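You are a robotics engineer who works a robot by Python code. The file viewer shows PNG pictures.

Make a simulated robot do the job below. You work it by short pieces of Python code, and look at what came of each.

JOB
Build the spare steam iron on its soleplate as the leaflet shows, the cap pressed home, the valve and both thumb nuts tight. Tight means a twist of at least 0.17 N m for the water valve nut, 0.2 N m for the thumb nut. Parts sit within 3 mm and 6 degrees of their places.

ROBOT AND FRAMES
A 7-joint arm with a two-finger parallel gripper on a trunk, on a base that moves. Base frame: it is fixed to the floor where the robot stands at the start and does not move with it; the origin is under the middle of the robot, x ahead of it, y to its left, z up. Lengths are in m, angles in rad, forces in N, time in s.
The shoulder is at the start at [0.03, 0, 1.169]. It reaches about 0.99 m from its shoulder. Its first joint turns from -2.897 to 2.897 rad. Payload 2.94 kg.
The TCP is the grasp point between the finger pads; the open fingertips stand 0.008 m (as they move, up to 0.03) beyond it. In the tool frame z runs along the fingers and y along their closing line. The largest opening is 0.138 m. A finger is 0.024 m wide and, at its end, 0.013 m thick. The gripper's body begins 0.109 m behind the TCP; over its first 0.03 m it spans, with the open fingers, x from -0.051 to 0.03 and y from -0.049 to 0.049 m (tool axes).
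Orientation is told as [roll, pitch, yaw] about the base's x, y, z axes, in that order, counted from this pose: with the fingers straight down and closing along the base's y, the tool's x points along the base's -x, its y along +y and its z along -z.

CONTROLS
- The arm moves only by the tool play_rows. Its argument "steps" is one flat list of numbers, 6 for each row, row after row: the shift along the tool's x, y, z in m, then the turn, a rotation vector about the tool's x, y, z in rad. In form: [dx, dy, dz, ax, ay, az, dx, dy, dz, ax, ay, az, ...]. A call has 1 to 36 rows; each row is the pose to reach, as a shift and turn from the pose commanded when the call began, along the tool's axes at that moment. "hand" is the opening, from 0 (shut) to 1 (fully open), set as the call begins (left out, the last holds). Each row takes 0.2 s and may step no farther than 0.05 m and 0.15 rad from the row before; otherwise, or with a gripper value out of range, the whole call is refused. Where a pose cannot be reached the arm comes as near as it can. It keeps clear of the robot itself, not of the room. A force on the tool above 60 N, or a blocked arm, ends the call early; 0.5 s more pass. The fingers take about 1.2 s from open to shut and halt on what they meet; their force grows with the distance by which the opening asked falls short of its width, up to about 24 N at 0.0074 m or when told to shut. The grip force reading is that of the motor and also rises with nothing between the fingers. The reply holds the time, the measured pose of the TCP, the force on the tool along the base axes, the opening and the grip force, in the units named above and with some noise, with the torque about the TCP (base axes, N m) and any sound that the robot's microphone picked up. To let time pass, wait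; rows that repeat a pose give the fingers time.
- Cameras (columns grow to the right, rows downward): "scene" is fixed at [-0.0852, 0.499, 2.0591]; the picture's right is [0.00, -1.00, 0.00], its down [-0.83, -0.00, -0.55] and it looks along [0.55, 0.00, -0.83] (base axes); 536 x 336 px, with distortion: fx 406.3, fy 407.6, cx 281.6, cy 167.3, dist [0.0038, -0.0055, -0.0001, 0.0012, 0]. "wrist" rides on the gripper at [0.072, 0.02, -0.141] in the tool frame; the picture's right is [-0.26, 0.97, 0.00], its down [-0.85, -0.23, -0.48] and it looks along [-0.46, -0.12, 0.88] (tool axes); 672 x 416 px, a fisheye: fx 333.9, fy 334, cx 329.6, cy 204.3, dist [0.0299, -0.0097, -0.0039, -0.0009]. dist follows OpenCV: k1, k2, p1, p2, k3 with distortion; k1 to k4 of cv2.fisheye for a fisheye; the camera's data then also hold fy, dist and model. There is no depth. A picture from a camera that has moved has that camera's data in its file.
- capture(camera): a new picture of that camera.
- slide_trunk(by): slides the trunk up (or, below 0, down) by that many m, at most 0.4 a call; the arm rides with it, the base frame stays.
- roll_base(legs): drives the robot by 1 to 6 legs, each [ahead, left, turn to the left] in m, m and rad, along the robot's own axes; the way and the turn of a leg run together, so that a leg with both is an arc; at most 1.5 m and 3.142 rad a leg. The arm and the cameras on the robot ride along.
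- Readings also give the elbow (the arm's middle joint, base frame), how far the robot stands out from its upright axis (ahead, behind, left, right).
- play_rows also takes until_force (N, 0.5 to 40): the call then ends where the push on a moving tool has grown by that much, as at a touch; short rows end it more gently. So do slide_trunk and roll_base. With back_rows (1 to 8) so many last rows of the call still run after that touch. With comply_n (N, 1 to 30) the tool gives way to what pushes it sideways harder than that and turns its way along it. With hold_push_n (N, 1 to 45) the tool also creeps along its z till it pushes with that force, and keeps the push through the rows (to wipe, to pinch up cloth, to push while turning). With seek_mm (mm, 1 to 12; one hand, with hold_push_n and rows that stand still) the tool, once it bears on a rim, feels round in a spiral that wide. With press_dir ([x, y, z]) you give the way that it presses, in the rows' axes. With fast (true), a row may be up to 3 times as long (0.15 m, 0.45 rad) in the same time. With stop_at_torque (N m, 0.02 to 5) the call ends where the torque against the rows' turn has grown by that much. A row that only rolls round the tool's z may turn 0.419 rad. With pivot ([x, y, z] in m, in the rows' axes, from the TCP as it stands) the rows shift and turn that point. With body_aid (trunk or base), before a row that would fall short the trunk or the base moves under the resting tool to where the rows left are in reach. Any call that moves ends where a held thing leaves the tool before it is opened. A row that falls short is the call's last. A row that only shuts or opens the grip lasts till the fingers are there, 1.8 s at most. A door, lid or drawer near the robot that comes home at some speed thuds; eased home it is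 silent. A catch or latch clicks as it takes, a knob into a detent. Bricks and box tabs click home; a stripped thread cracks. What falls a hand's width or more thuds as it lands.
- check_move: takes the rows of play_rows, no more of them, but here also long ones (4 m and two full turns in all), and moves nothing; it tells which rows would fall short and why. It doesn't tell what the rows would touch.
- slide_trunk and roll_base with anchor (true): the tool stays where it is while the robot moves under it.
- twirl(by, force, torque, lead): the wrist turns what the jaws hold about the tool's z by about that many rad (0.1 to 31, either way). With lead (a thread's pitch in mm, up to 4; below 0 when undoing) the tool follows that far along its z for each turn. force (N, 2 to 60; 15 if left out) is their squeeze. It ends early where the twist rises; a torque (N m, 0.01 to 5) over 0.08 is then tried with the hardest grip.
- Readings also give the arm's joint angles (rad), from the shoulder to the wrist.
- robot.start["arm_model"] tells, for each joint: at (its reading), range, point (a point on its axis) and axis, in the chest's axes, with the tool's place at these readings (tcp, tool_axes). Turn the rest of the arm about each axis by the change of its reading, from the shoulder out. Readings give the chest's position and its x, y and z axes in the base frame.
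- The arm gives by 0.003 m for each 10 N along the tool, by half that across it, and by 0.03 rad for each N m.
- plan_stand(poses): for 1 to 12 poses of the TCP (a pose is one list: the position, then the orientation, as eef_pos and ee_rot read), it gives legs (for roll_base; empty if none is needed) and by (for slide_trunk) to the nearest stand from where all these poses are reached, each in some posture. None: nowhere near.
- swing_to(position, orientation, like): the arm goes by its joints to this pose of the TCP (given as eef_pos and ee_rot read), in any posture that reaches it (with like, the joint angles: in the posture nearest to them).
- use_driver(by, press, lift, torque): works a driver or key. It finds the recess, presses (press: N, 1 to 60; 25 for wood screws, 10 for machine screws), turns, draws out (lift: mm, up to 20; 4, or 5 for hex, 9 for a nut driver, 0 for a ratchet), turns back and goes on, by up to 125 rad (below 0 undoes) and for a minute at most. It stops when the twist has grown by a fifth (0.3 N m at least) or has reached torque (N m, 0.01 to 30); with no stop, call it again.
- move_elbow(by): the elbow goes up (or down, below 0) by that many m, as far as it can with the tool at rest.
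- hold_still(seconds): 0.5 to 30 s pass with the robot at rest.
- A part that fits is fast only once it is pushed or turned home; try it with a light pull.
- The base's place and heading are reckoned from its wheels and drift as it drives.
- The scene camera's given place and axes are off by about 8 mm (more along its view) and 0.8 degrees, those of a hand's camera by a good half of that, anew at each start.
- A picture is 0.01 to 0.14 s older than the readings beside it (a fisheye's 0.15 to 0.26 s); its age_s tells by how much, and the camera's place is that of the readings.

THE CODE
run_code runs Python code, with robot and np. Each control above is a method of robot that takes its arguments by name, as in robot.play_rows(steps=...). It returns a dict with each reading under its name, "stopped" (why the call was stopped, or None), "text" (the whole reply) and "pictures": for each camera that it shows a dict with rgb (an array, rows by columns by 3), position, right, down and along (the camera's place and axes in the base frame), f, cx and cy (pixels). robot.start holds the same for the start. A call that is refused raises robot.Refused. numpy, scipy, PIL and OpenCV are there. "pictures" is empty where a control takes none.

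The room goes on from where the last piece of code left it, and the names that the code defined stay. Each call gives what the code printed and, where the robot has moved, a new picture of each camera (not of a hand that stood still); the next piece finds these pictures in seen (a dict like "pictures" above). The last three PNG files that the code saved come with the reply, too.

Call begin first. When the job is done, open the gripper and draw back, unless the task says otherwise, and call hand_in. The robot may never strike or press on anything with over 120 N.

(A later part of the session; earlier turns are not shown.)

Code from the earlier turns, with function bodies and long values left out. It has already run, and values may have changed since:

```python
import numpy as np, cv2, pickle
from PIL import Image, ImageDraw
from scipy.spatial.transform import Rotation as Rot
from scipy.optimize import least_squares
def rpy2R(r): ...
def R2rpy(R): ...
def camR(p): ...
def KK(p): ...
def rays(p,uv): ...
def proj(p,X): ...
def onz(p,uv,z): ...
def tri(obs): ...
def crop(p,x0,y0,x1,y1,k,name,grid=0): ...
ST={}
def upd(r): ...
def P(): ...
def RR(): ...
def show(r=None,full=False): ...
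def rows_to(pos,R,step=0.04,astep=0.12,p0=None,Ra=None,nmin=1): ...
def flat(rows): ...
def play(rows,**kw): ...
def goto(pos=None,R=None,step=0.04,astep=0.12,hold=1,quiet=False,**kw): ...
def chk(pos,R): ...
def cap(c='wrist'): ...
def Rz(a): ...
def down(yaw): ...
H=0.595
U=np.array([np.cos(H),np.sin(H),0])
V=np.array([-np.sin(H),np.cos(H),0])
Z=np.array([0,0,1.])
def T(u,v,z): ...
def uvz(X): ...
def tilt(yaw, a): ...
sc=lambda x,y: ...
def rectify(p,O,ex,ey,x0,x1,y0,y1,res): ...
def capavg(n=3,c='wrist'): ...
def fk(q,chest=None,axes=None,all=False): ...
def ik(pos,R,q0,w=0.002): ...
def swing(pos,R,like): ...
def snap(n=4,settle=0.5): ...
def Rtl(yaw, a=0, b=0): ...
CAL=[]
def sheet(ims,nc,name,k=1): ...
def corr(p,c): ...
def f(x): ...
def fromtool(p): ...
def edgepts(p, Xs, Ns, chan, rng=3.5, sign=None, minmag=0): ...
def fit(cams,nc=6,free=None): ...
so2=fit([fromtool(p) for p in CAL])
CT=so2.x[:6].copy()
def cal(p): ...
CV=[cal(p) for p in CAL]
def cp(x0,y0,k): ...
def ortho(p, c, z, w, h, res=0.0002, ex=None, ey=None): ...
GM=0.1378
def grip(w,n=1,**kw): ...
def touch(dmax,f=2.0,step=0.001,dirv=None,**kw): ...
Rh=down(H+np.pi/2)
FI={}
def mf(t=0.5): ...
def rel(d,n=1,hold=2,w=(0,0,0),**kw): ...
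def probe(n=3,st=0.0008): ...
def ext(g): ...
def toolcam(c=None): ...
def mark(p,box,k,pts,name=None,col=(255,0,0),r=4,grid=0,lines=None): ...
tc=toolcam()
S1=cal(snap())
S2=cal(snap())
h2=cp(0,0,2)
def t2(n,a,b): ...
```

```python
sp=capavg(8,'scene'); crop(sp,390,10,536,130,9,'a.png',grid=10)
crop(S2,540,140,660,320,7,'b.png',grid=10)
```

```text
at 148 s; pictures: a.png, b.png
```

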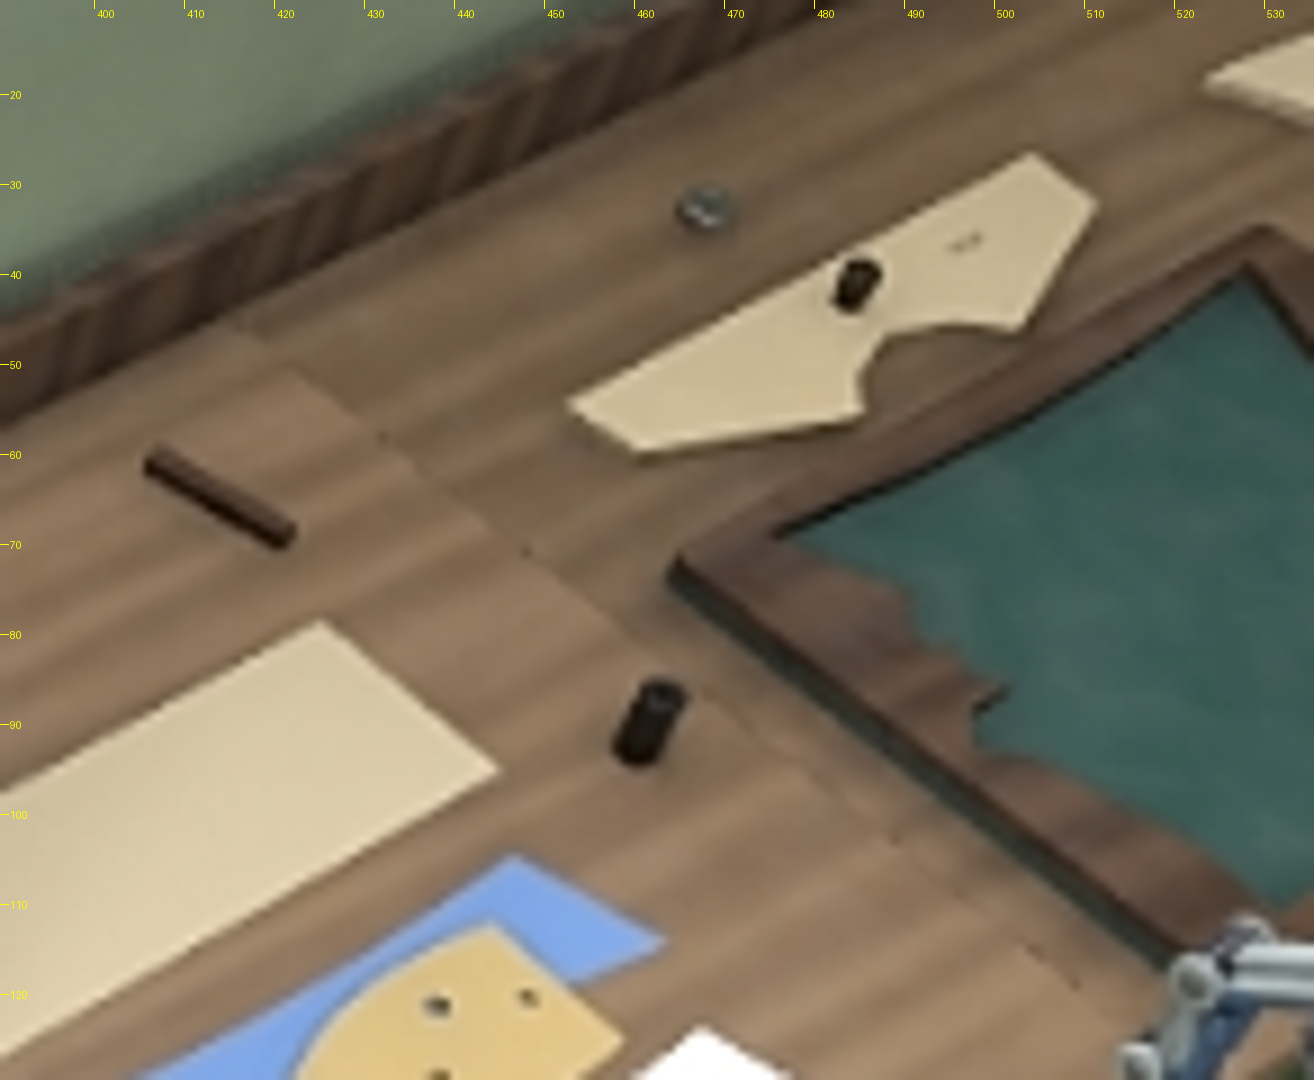

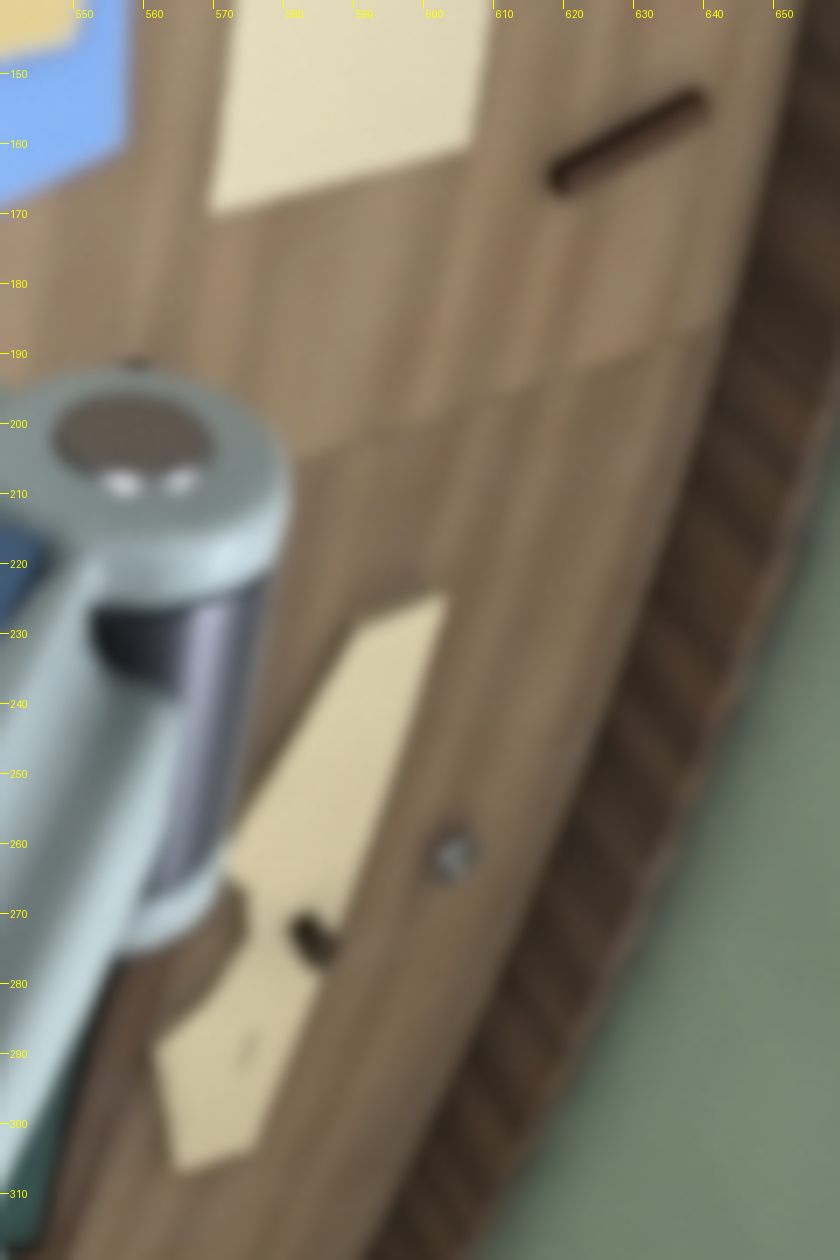

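```python
def pose(pos,R): return [float(x) for x in np.r_[pos,R2rpy(R)]]
def base_uv():
    x,y,h=ST['robot x, y, heading']; return np.r_[uvz([x,y,0])[:2],h-H]
def stand(poses):
    r=robot.plan_stand(poses=poses); print(r['text'])
    x,y,h=ST['robot x, y, heading']
    for l in r.get('legs') or []:
        x+=l[0]*np.cos(h)-l[1]*np.sin(h); y+=l[0]*np.sin(h)+l[1]*np.cos(h); h+=l[2]
    print('  ->',uvz([x,y,0])[:2],h-H); return r
print(base_uv())
stand([pose(T(0.713,-0.615,0.845),down(H-np.pi/2))])
stand([pose(T(0.713,-0.615,0.845),Rtl(H-np.pi/2,0.2))])
stand([pose(T(0.80,-0.80,0.86),down(H-np.pi/2))])
stand([pose(T(1.07,0.07,0.85),down(H))])
stand([pose(T(1.04,-1.1,0.85),down(H))])
```

```text
[0.1305 0.0973 0.006 ]
legs: [[0.15, -1.2, 0.0]]
by: 0.0
  -> [ 0.2877 -1.1018] 0.006000000000000005
legs: [[0.225, -0.075, 0.0]]
by: 0.0
  -> [0.3559 0.0237] 0.006000000000000005
legs: [[0.15, -1.2, 0.0]]
by: 0.0
  -> [ 0.2877 -1.1018] 0.006000000000000005
legs: [[0.45, 0.0, 0.0], [0.0, 0.0, 0.262]]
by: -0.3
  -> [0.5804 0.1   ] 0.268
legs: None
by: None
  -> [0.1305 0.0973] 0.006000000000000005
at 148 s; pictures: scene, wrist
```

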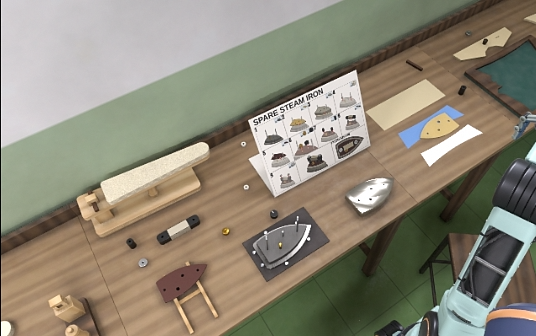

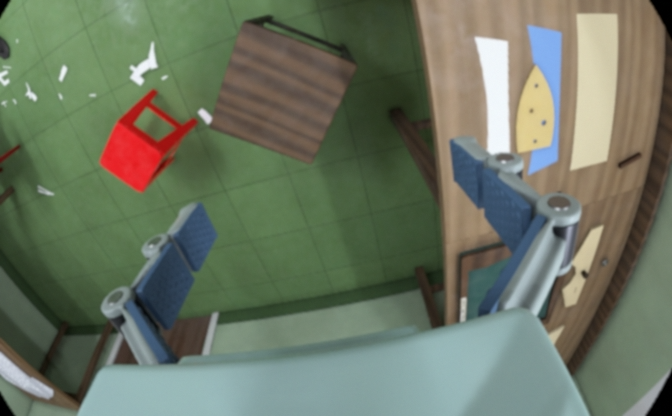

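```python
goto(T(0.25,-0.42,1.0),Rtl(H+0.2,0.0),astep=0.14,quiet=True)
print(chk(T(0.22,-0.40,0.95),Rtl(H+1.7,0.1)))
goto(T(0.22,-0.40,0.95),Rtl(H+1.7,0.1),astep=0.14)
S3=cal(snap()); print(ST['joint angles'])
crop(S3,0,0,672,416,2,'a.png',grid=50)
b=base_uv()
im=rectify(S3,T(b[0],b[1],0),U,Z,-0.5,0.7,0,1.4,0.0015)
I=Image.fromarray(im); d=ImageDraw.Draw(I)
for x in np.arange(-0.4,0.7,0.1): d.line([(x+0.5)/0.0015,0,(x+0.5)/0.0015,I.height],fill=(255,255,0) if abs(x)>0.01 else (255,0,0))
for z in (0.78,0.82): d.line([0,(1.4-z)/0.0015,I.width,(1.4-z)/0.0015],fill=(255,0,255))
I.save('b.png')
```

```text
every row is in reach
t 153.5 pos [0.4051, -0.2092, 0.9511] rot [0.004, -0.103, 2.289] F [0.3, -0.1, 0.1] M [-0.01, -0.01, -0.01] gap 0.138 gf 0.1 stop None
    joints allow a turn about the tool's z of: [6.283, -0.524]
[1.67, 0.686, 0.29, 1.641, -0.225, 0.951, -2.974]
at 154 s; pictures: scene, wrist, a.png, b.png
```

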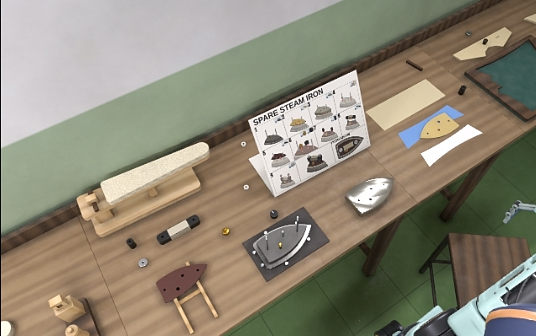

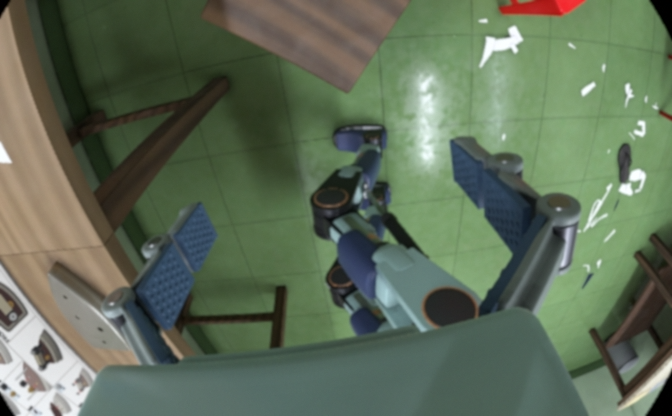

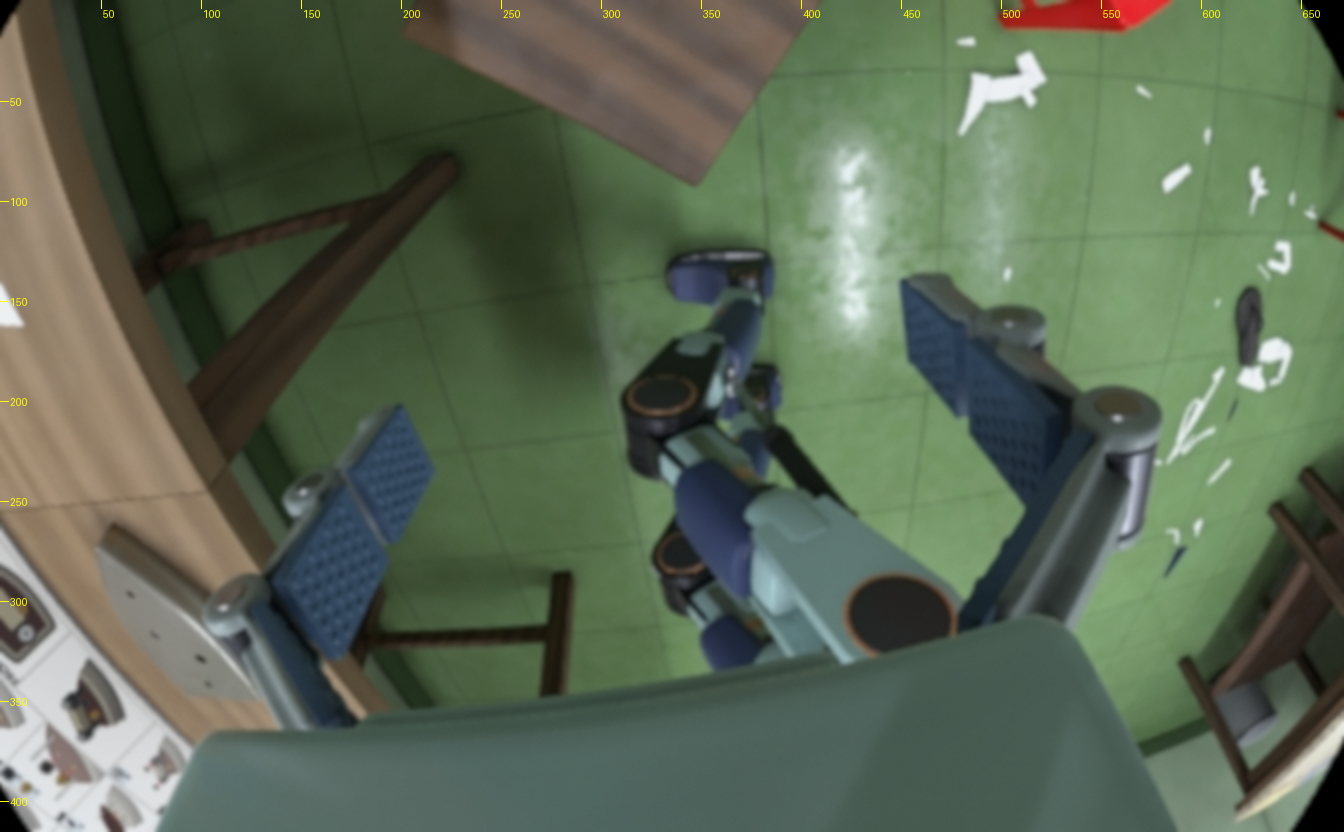

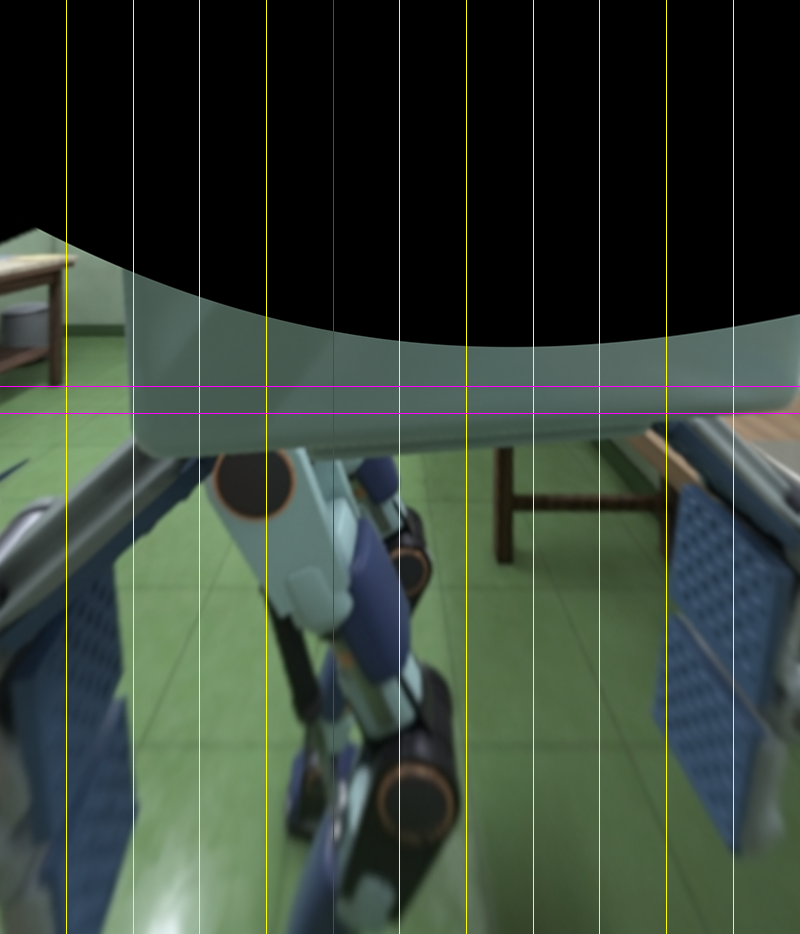

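```python
goto(T(0.3,-0.38,1.15),Rtl(H+0.2,0.0),astep=0.14,quiet=True)
goto(T(0.55,-0.1,1.25),down(H),astep=0.14,quiet=True)
goto(T(0.55,0.1,1.25),down(H),quiet=True)
def roll(legs,**kw):
    t0=ST['time']; r=upd(robot.roll_base(legs=[[float(x) for x in l] for l in legs],**kw)); print('dt',round(r['time']-t0,2),base_uv(),r['stopped'],r['stands out']); return r
for i in range(4):
    r=roll([[0.035,0,0]])
    if r['stopped']: break
```

```text
dt 1.1 [0.1644 0.1021 0.011 ] None [0.473, 0.283, 0.288, 0.283]
dt 1.1 [0.2008 0.0995 0.012 ] None [0.473, 0.283, 0.288, 0.283]
dt 1.1 [0.234  0.1026 0.01  ] None [0.473, 0.283, 0.288, 0.283]
dt 1.1 [0.2701 0.1007 0.007 ] None [0.473, 0.283, 0.288, 0.283]
at 166 s; pictures: scene, wrist
```

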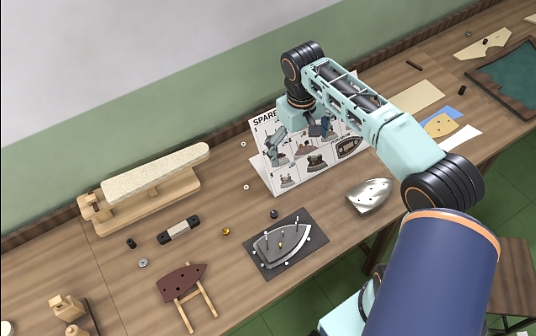

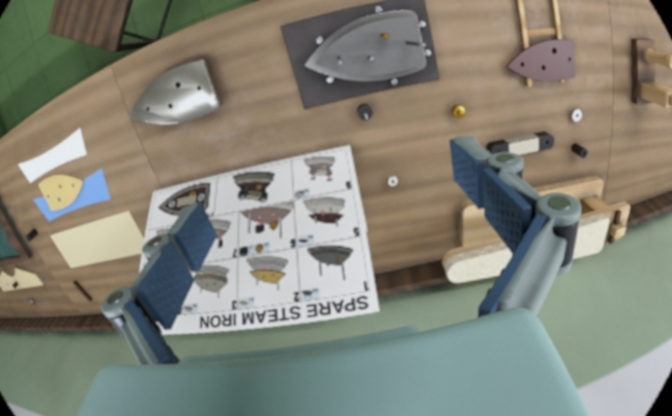

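```python
r=roll([[0.035,0,0]])
print(chk(T(0.93,-0.02,1.22),Rtl(H-0.6,0)))
goto(T(0.93,0.02,1.22),Rtl(H-0.6,0.0),astep=0.14)
print(ST['joint angles'])
S4=cal(snap()); crop(S4,0,0,672,416,2,'a.png',grid=50)
```

```text
dt 1.1 [0.3006 0.1045 0.007 ] None [0.473, 0.283, 0.288, 0.283]
every row is in reach
t 168.6 pos [0.7585, 0.5393, 1.2204] rot [0.003, 0.005, -0.006] F [-0.3, 0.8, -0.9] M [-0.04, -0.01, -0.01] gap 0.138 gf 0.0 stop None
    joints allow a turn about the tool's z of: [2.618, -3.84]
[0.298, 0.721, 0.372, 0.768, -0.241, 1.688, 0.567]
at 169 s; pictures: scene, wrist, a.png
```

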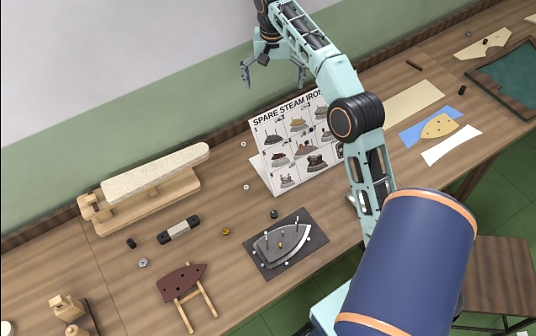

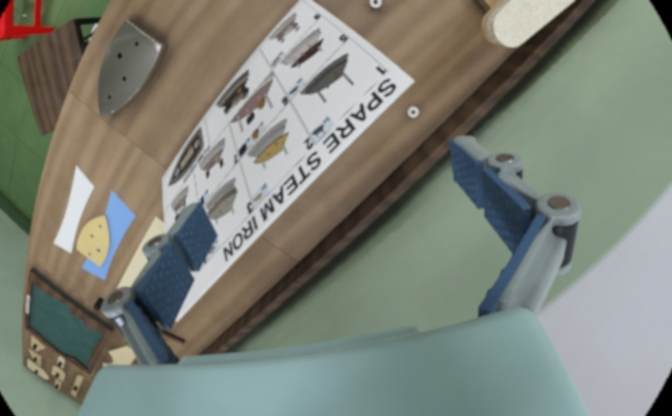

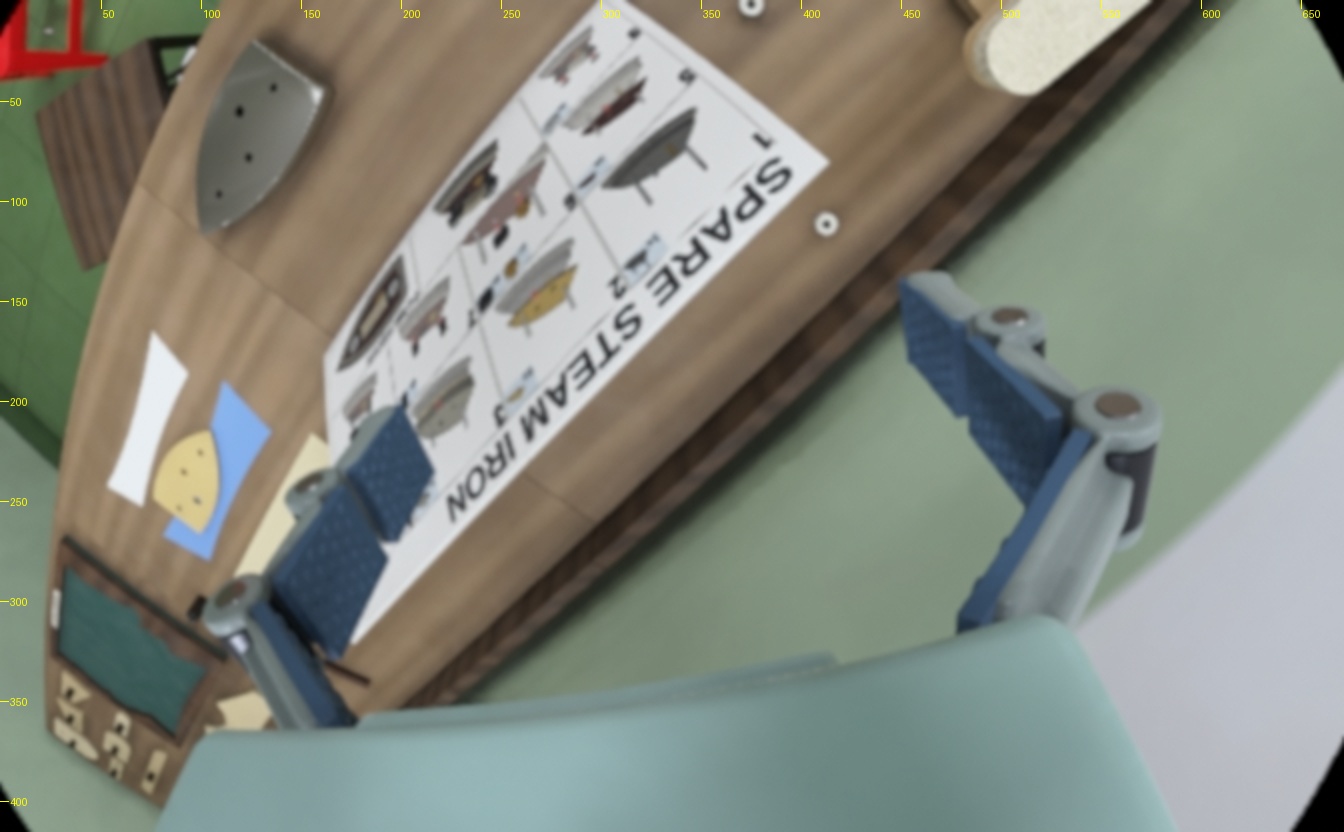

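```python
goto(T(0.75,0.05,1.28),Rtl(H-0.6,0.0),astep=0.14,quiet=True)
goto(T(0.6,-0.3,1.28),Rtl(H-1.2,0.0),astep=0.14,quiet=True)
goto(T(0.25,-0.42,1.28),Rtl(H-2.0,0.0),astep=0.14,quiet=True)
S5=cal(snap())
goto(T(-0.08,-0.32,1.28),Rtl(H-2.4,0.05),astep=0.14)
print(ST['joint angles'])
S6=cal(snap())
def floor(p,u0,u1,v0,v1,res=0.003,z=0):
    im=rectify(p,T(0,0,z),-V,U,-v1,-v0,u0,u1,res); I=Image.fromarray(im); d=ImageDraw.Draw(I)
    for u in np.arange(np.ceil(u0*2)/2,u1,0.5): d.line([0,(u1-u)/res,I.width,(u1-u)/res],fill=(255,255,0)); d.text((2,(u1-u)/res),'u%.1f'%u,fill=(255,255,0))
    for v in np.arange(np.ceil(v0*2)/2,v1,0.5): d.line([(v1-v)/res,0,(v1-v)/res,I.height],fill=(255,255,0)); d.text(((v1-v)/res+2,2),'v%.1f'%v,fill=(255,255,0))
    return I
floor(S6,-2.2,0.8,-2.2,1.2).save('a.png'); floor(S5,-2.2,0.8,-2.2,1.2).save('b.png')
```

```text
t 178.7 pos [0.1123, -0.3106, 1.2798] rot [-0.003, -0.046, -1.803] F [-0.8, -1.1, 0.2] M [0.01, -0.02, -0.01] gap 0.138 gf 0.1 stop None
    joints allow a turn about the tool's z of: [3.142, -3.142]
[2.168, 0.682, -0.49, 0.675, 0.314, 1.784, -0.07]
at 179 s; pictures: scene, wrist, a.png, b.png
```

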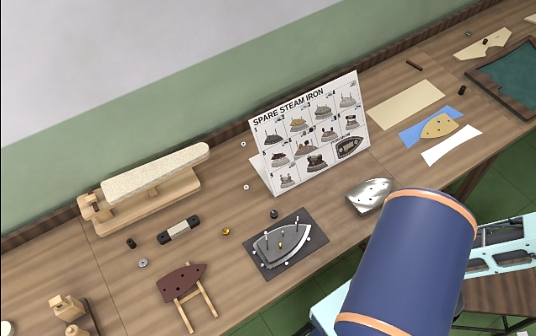

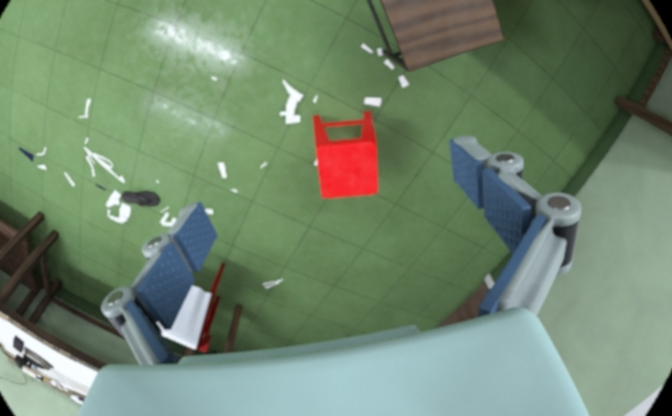

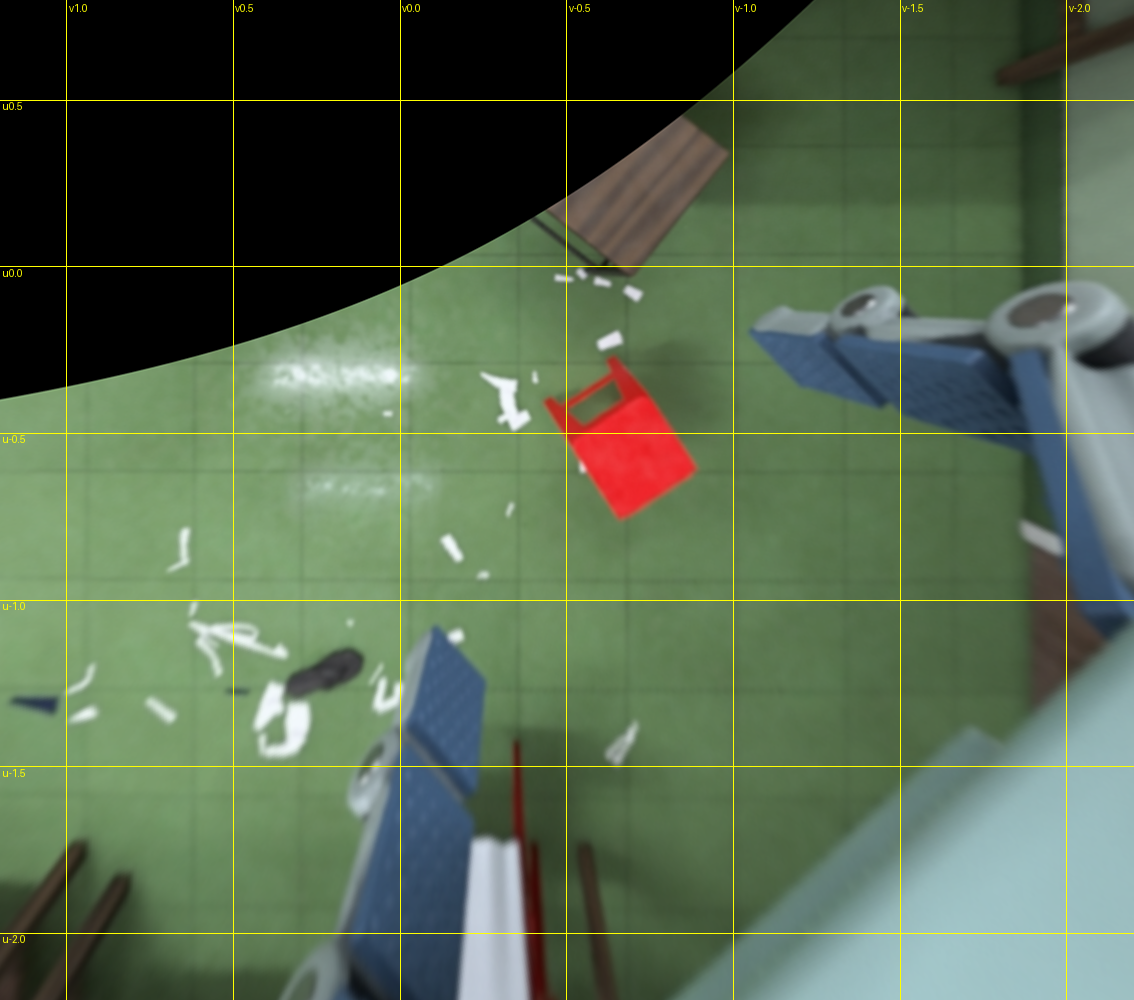

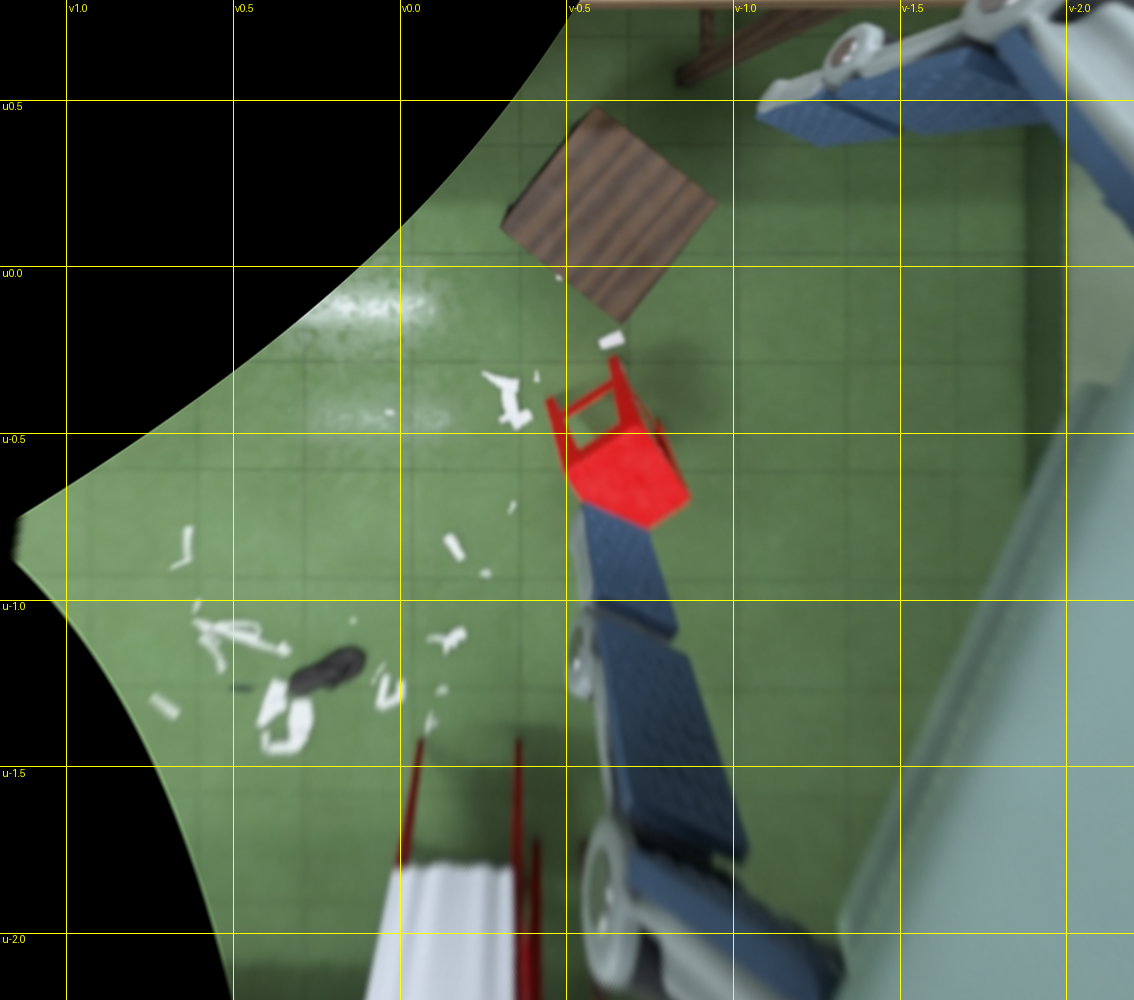

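```python
goto(T(0.25,-0.42,1.28),Rtl(H-2.0,0.0),astep=0.14,quiet=True)
goto(T(0.6,-0.2,1.25),Rtl(H-1.0,0.0),astep=0.14,quiet=True)
goto(T(0.66,0.15,1.2),down(H),astep=0.14,quiet=True)
for l in ([0.01,-0.045,0],[0.01,-0.04,0],[0.0,-0.04,0]):
    r=roll([l])
    if r['stopped']: break
print(ST['joint angles'])
goto(T(0.68,0.17,1.03),Rtl(H,-0.2))
M1=snap()
```

```text
dt 1.3 [0.3074 0.0582 0.005 ] None [0.412, 0.283, 0.287, 0.283]
dt 1.3 [0.3221 0.0213 0.007 ] None [0.412, 0.283, 0.287, 0.283]
dt 1.3 [ 0.3256 -0.0231  0.011 ] None [0.412, 0.283, 0.287, 0.283]
[-0.051, -0.131, 0.073, 1.969, 0.012, 1.304, 0.138]
t 193.2 pos [0.4673, 0.5229, 1.029] rot [-0.001, 0.196, 0.592] F [-0.4, -0.6, -0.2] M [0.0, 0.0, 0.05] gap 0.138 gf 0.1 stop None
    joints allow a turn about the tool's z of: [2.618, -4.538]
at 194 s; pictures: scene, wrist
```

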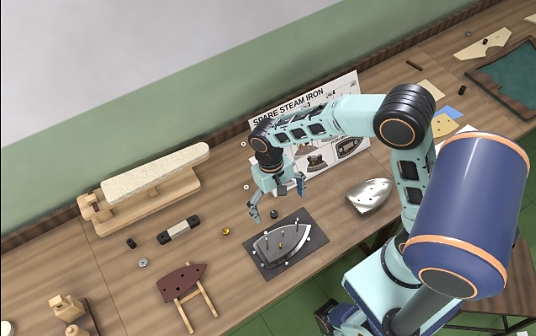

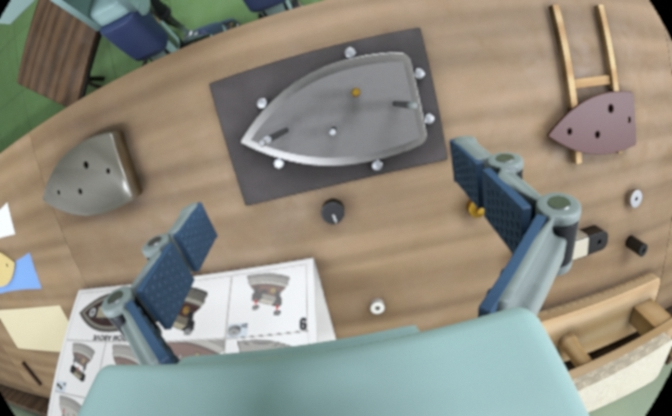

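```python
L_=so2.x[6:14].reshape(4,2); ZM=0.8236; MTH=0.0045
def isect(a,b): return np.linalg.solve([[np.cos(a[0]),np.sin(a[0])],[np.cos(b[0]),np.sin(b[0])]],[a[1],b[1]])
H0=0.595; U0=U.copy(); V0=V.copy()
MATC=np.array([[isect(L_[(e-1)%4],L_[e])@U0[:2],isect(L_[(e-1)%4],L_[e])@V0[:2]] for e in range(4)]); print(MATC)
O=np.zeros(3)
def T(u,v,z): return O+U*u+V*v+Z*z
def uvz(X):
    X=np.array(X,float)-O; return np.stack([X@U,X@V,X@Z],-1)
def setframe(o,h):
    global O,H,U,V
    O=np.array([o[0],o[1],0.]); H=h; U=np.array([np.cos(H),np.sin(H),0]); V=np.array([-np.sin(H),np.cos(H),0])
def matfit(ps,rngs=(14,6,3),dz=False,verbose=True):
    # returns du,dv,dth,(dz) of the mat (about its centre) in the present frame
    c=MATC.mean(0); x=np.zeros(4)
    def corners(x):
        Rm=np.array([[np.cos(x[2]),-np.sin(x[2])],[np.sin(x[2]),np.cos(x[2])]]); q=(MATC-c)@Rm.T+c+x[:2]
        return np.array([T(a,b,ZM+x[3]) for a,b in q])
    for rng in rngs:
        C=corners(x); obs=[]
        for p in ps:
            im=p['rgb'].astype(float); ch=im[...,0]-0.7*im[...,2] if rng>5 else im[...,0]
            for e in range(4):
                a,b=C[e],C[(e+1)%4]; n=np.cross(Z,b-a); n/=np.linalg.norm(n)
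                if n@(a-C.mean(0))<0: n=-n
                Xs=a+np.linspace(0.05,0.95,30)[:,None]*(b-a); E=edgepts(p,Xs,np.tile(n,(30,1)),ch,rng=rng,sign=1)
                nn=proj(p,Xs+n*0.001)-proj(p,Xs); nn/=np.linalg.norm(nn,axis=1)[:,None]
                for j in range(30):
                    if not E[j,2]>(3 if rng>5 else 6): continue
                    a1=(E[j,:2]-4*nn[j]).round().astype(int); a2=(E[j,:2]+4*nn[j]).round().astype(int)
                    try: ci=im[a1[1],a1[0]]; co=im[a2[1],a2[0]]
                    except: continue
                    if ci[0]<115 and abs(ci[0]-ci[2])<16 and co[0]-co[2]>22: obs.append((p['position'],rays(p,E[j,:2])[0],e))
        o=np.array([a[0] for a in obs]); d=np.array([a[1] for a in obs]); e=np.array([a[2] for a in obs])
        def f(y):
            y=np.r_[y,0][:4]; C=corners(y); n=np.cross(Z,np.roll(C,-1,0)-C); n/=np.linalg.norm(n,axis=1)[:,None]; n*=np.sign(np.sum(n*(C-C.mean(0)),1))[:,None]
            out=np.sum((o-C[e])*n[e],1)>0; z=ZM+y[3]-MTH*out; t=(z-o[:,2])/d[:,2]; X=o+d*t[:,None]
            return np.sum((X-C[e])*n[e],1)*1000
        so=least_squares(f,x[:4 if dz else 3],x_scale=0.001,loss='soft_l1',f_scale=0.3); x=np.r_[so.x,0][:4]
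    if verbose: print('mat: du,dv mm',np.round(x[:2]*1000,2),'dth',round(x[2],4),'dz',round(x[3]*1000,2),'n',np.bincount(e,minlength=4),'rms',round(np.std(so.fun),2))
    return x
def reloc(ps,**kw):
    x=matfit(ps,**kw); c=MATC.mean(0); C=T(c[0]+x[0],c[1]+x[1],0); h=H+x[2]
    setframe(C-c[0]*np.array([np.cos(h),np.sin(h),0])-c[1]*np.array([-np.sin(h),np.cos(h),0]),h); return x
for i in (0,2,3,8,9,15,13): matfit([CV[i]],dz=True)
print('now'); matfit([cal(M1)],dz=True); reloc([cal(M1)]); print(O,H,base_uv())
```

```text
[[0.5728 0.0479]
 [0.5727 0.2931]
 [0.7256 0.2935]
 [0.7254 0.0481]]
mat: du,dv mm [ 0.19 -0.29] dth -0.0008 dz -0.82 n [30 30 30 30] rms 0.16
mat: du,dv mm [-0.07 -0.06] dth -0.0022 dz -0.23 n [30 30 29 29] rms 0.2
mat: du,dv mm [ 0.02 -0.24] dth -0.0026 dz 1.02 n [30 18 25 30] rms 0.19
mat: du,dv mm [-0.02 -0.3 ] dth -0.0008 dz -0.56 n [30 30 30 30] rms 0.16
mat: du,dv mm [-0.05  0.23] dth 0.0 dz -0.35 n [29 19 30 30] rms 0.16
mat: du,dv mm [-0.14 -0.46] dth 0.0005 dz 0.1 n [30 28 27 30] rms 0.13
mat: du,dv mm [0.13 0.48] dth 0.0025 dz 0.12 n [29 28 30 30] rms 0.18
now
mat: du,dv mm [ 0.25 -1.33] dth -0.0044 dz 0.34 n [30 27 30 30] rms 0.16
mat: du,dv mm [ 0.26 -1.35] dth -0.0043 dz 0.0 n [30 27 30 30] rms 0.17
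[-0.0012  0.0009  0.    ] 0.5906743832200797 [ 0.3262 -0.0233  0.0153]
at 194 s; pictures: none, as the robot has not moved
```

```python
r=upd(robot.hold_still(seconds=0.5)); print(r['text']); print(uvz(P()),base_uv())
for yaw in (-np.pi/2,):
    for z in (0.95,0.845):
        print(z,chk(T(0.713,-0.615,z),down(H+yaw)))
print(ik(T(0.713,-0.615,0.845),down(H-np.pi/2),np.array([1.0,1.2,0,0.7,0,1.2,0.5])))
```

```text
time: 194.2
eef_pos: [0.4674, 0.5227, 1.0295]
ee_rot: [-0.001, 0.194, 0.592]
wrist_force: [0.4, 0.4, 0.9]
mean force: [0.06, -0.31, -0.12]
moment: [0.03, 0.03, 0.02]
finger_gap: 0.138
grip_force: 0.0
joint angles: [-0.253, 0.314, 0.244, 1.99, 0.023, 1.018, 0.489]
elbow: [0.3934, 0.2926, 1.4977]
trunk travel left (down, up): [-0.39, 0.063]
robot x, y, heading: [0.2827, 0.1632, 0.606]
stands out: [0.464, 0.283, 0.288, 0.283]
chest position: [0.2808, 0.1624, 1.1691]
chest axes: [[0.8235, 0.5674, 0.0], [-0.5674, 0.8235, 0.0], [0.0, 0.0, 1.0]]
[0.6798 0.1724 1.0295] [ 0.3262 -0.0233  0.0153]
0.95 every row is in reach
0.845 every row is in reach
(array([ 1.0352,  1.3244, -0.0119,  0.6519,  0.0122,  1.1653,  0.5406]), np.float64(5.872026611288031e-06))
at 194 s; pictures: scene, wrist
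```

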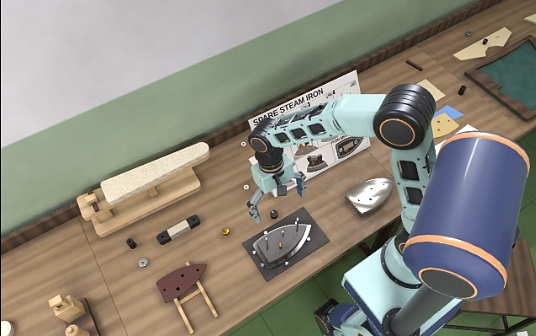

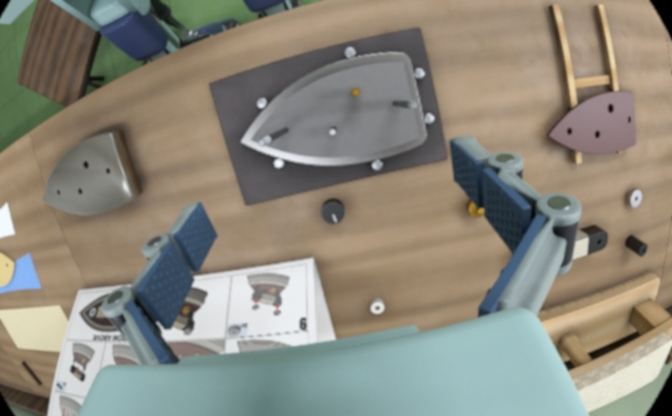

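```python
goto(T(0.64,-0.1,1.08),down(H-0.8),astep=0.14,quiet=True)
goto(T(0.65,-0.42,1.02),down(H-np.pi/2),astep=0.14,quiet=True)
GP=[]
for u,v,z,y,a_ in [(0.66,-0.50,0.98,-np.pi/2,0),(0.713,-0.60,0.93,-np.pi/2,0),(0.70,-0.58,0.90,-0.5,0),(0.713,-0.605,0.875,-np.pi/2,0)]:
    goto(T(u,v,z),Rtl(H+y,a_),astep=0.14,quiet=True); GP.append(cal(snap())); print(uvz(P()),ST['joint angles'])
sheet(GP,2,'a.png')
sheet([ortho(p,(0.713,-0.58),0.823,0.24,0.14,0.0003) for p in GP],2,'b.png')
```

```text
[ 0.659  -0.4991  0.9804] [0.749, 0.738, -0.407, 1.473, 0.323, 0.997, 0.346]
[ 0.7136 -0.6     0.9297] [0.888, 1.15, -0.37, 0.806, 0.358, 1.232, 0.415]
[ 0.6991 -0.5806  0.9009] [0.951, 1.082, -0.169, 0.997, 0.168, 1.073, -0.593]
[ 0.7135 -0.6047  0.8739] [0.908, 1.248, -0.346, 0.766, 0.361, 1.171, 0.414]
at 207 s; pictures: scene, wrist, a.png, b.png
```

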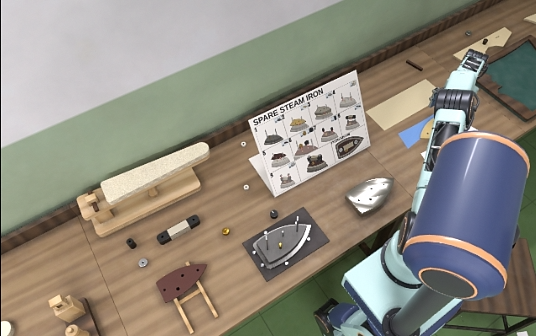

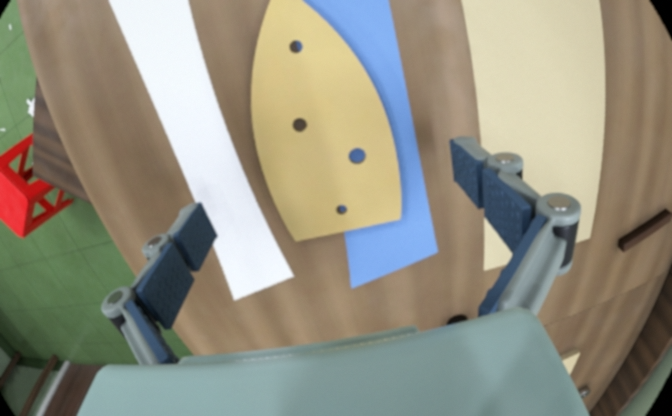

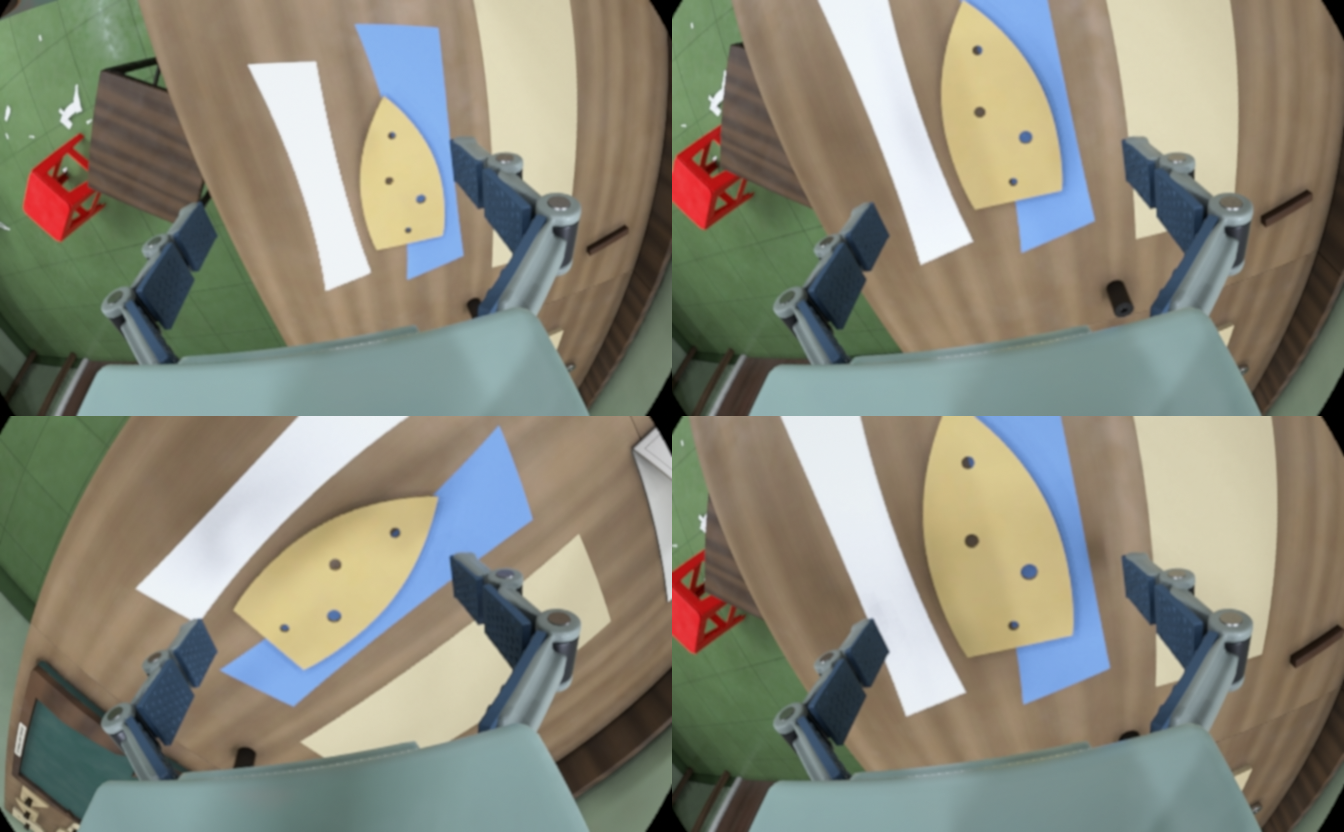

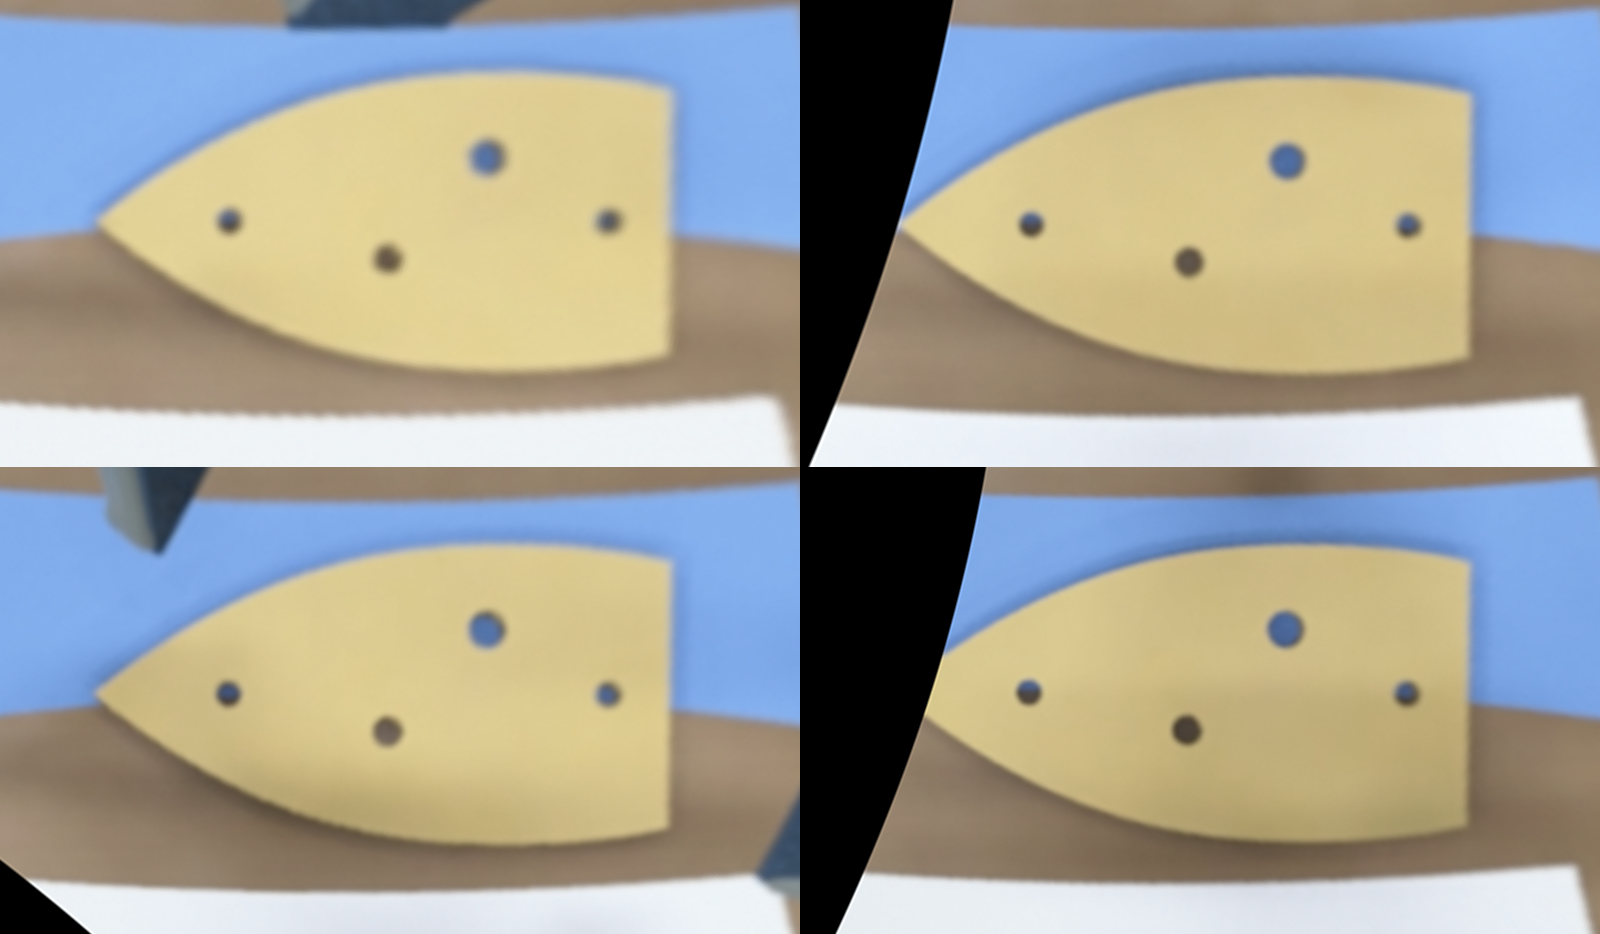

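```python
def err(pos,R): return np.array(pos)-P(), Rot.from_matrix(R@RR().T).as_rotvec()
def fine(pos,R,tol=0.0003,atol=0.0025,n=7,verbose=False,gain=0.8):
    for i in range(n):
        d,w=err(pos,R)
        if verbose: print(np.round(d*1000,2),np.round(w*1000,1))
        if np.linalg.norm(d)<tol and np.linalg.norm(w)<atol: break
        r=rel(d*gain,w=w*gain,hold=3)
        if r['stopped']: show(r); break
    d,w=err(pos,R); return np.round(d*1000,2),np.round(w*1000,1)
Rg=down(H-np.pi/2)
grip(0.02,3)
goto(T(0.7155,-0.59,0.862),Rg,quiet=True)
print(fine(T(0.7155,-0.59,0.860),Rg,verbose=True))
r=touch(0.012,f=2.0,step=0.0006); show(r); print(probe(2,0.0006).tolist())
goto(T(0.7155,-0.605,0.875),Rg,quiet=True)
grip(0.098,3)
print(fine(T(0.7155,-0.605,0.858),Rg,verbose=True))
p=cal(snap()); 
g=ST['finger_gap']
Image.fromarray(ortho(p,(0.713,-0.58),0.824,0.24,0.14,0.0002)).save('a.png')
```

```text
[ 1.35  1.78 -3.5 ] [ 4.5 -6.6 -0.1]
[-1.45  0.28 -0.3 ] [ 3.9  1.4 -0.1]
[-0.25 -1.52 -1.  ] [-2.8  4.2 -1.1]
[-0.05  0.68  2.2 ] [-2.8  4.2 -1.1]
[ 0.55  0.88 -0.2 ] [ 3.6 -7.2 -1.1]
[-0.75 -0.92  0.5 ] [ 1.1 -1.7  0.9]
[-0.15  0.58 -1.5 ] [ 1.1 -1.7  0.9]
(array([ 0.25, -0.92,  1.1 ]), array([ 1.1, -1.7,  0.9]))
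t 219.0 pos [0.9207, -0.0895, 0.8539] rot [-0.002, 0.0, -0.981] F [-0.3, 0.6, 0.2] M [0.0, 0.0, 0.0] gap 0.0202 gf 0.1 stop stopped in row 12: the force on the tool changed by as much as was asked; the commanded pose now lies on the row's line, as far along as the tool got
    joints allow a turn about the tool's z of: [2.793, -3.84] | stopped in row 12: the force on the tool changed by as much as was asked; the commanded pose now lies on the row's line, as far along as the tool got
[[0.8538, 1.9], [0.8537, 2.45]]
[ -0.3   -0.17 -17.1 ] [ 1.1 -1.7  0.9]
[ 0.2   0.03 -2.4 ] [ 1.1 -1.7  0.9]
[-0.7   2.53 -0.8 ] [-5.3  2.5 -0.1]
[-1.3  -1.37 -1.  ] [-5.3  2.5 -0.1]
[ 0.9  -0.07 -0.1 ] [ 4.7  2.  -1.1]
[ 0.9  -0.07  0.  ] [ 3.   0.8 -1.1]
[-0.2  -0.27  1.7 ] [-6.4 -6.7  0.9]
(array([-0.6 ,  0.43, -0.2 ]), array([ 4.4,  4.2, -1.1]))
at 231 s; pictures: scene, wrist, a.png
```

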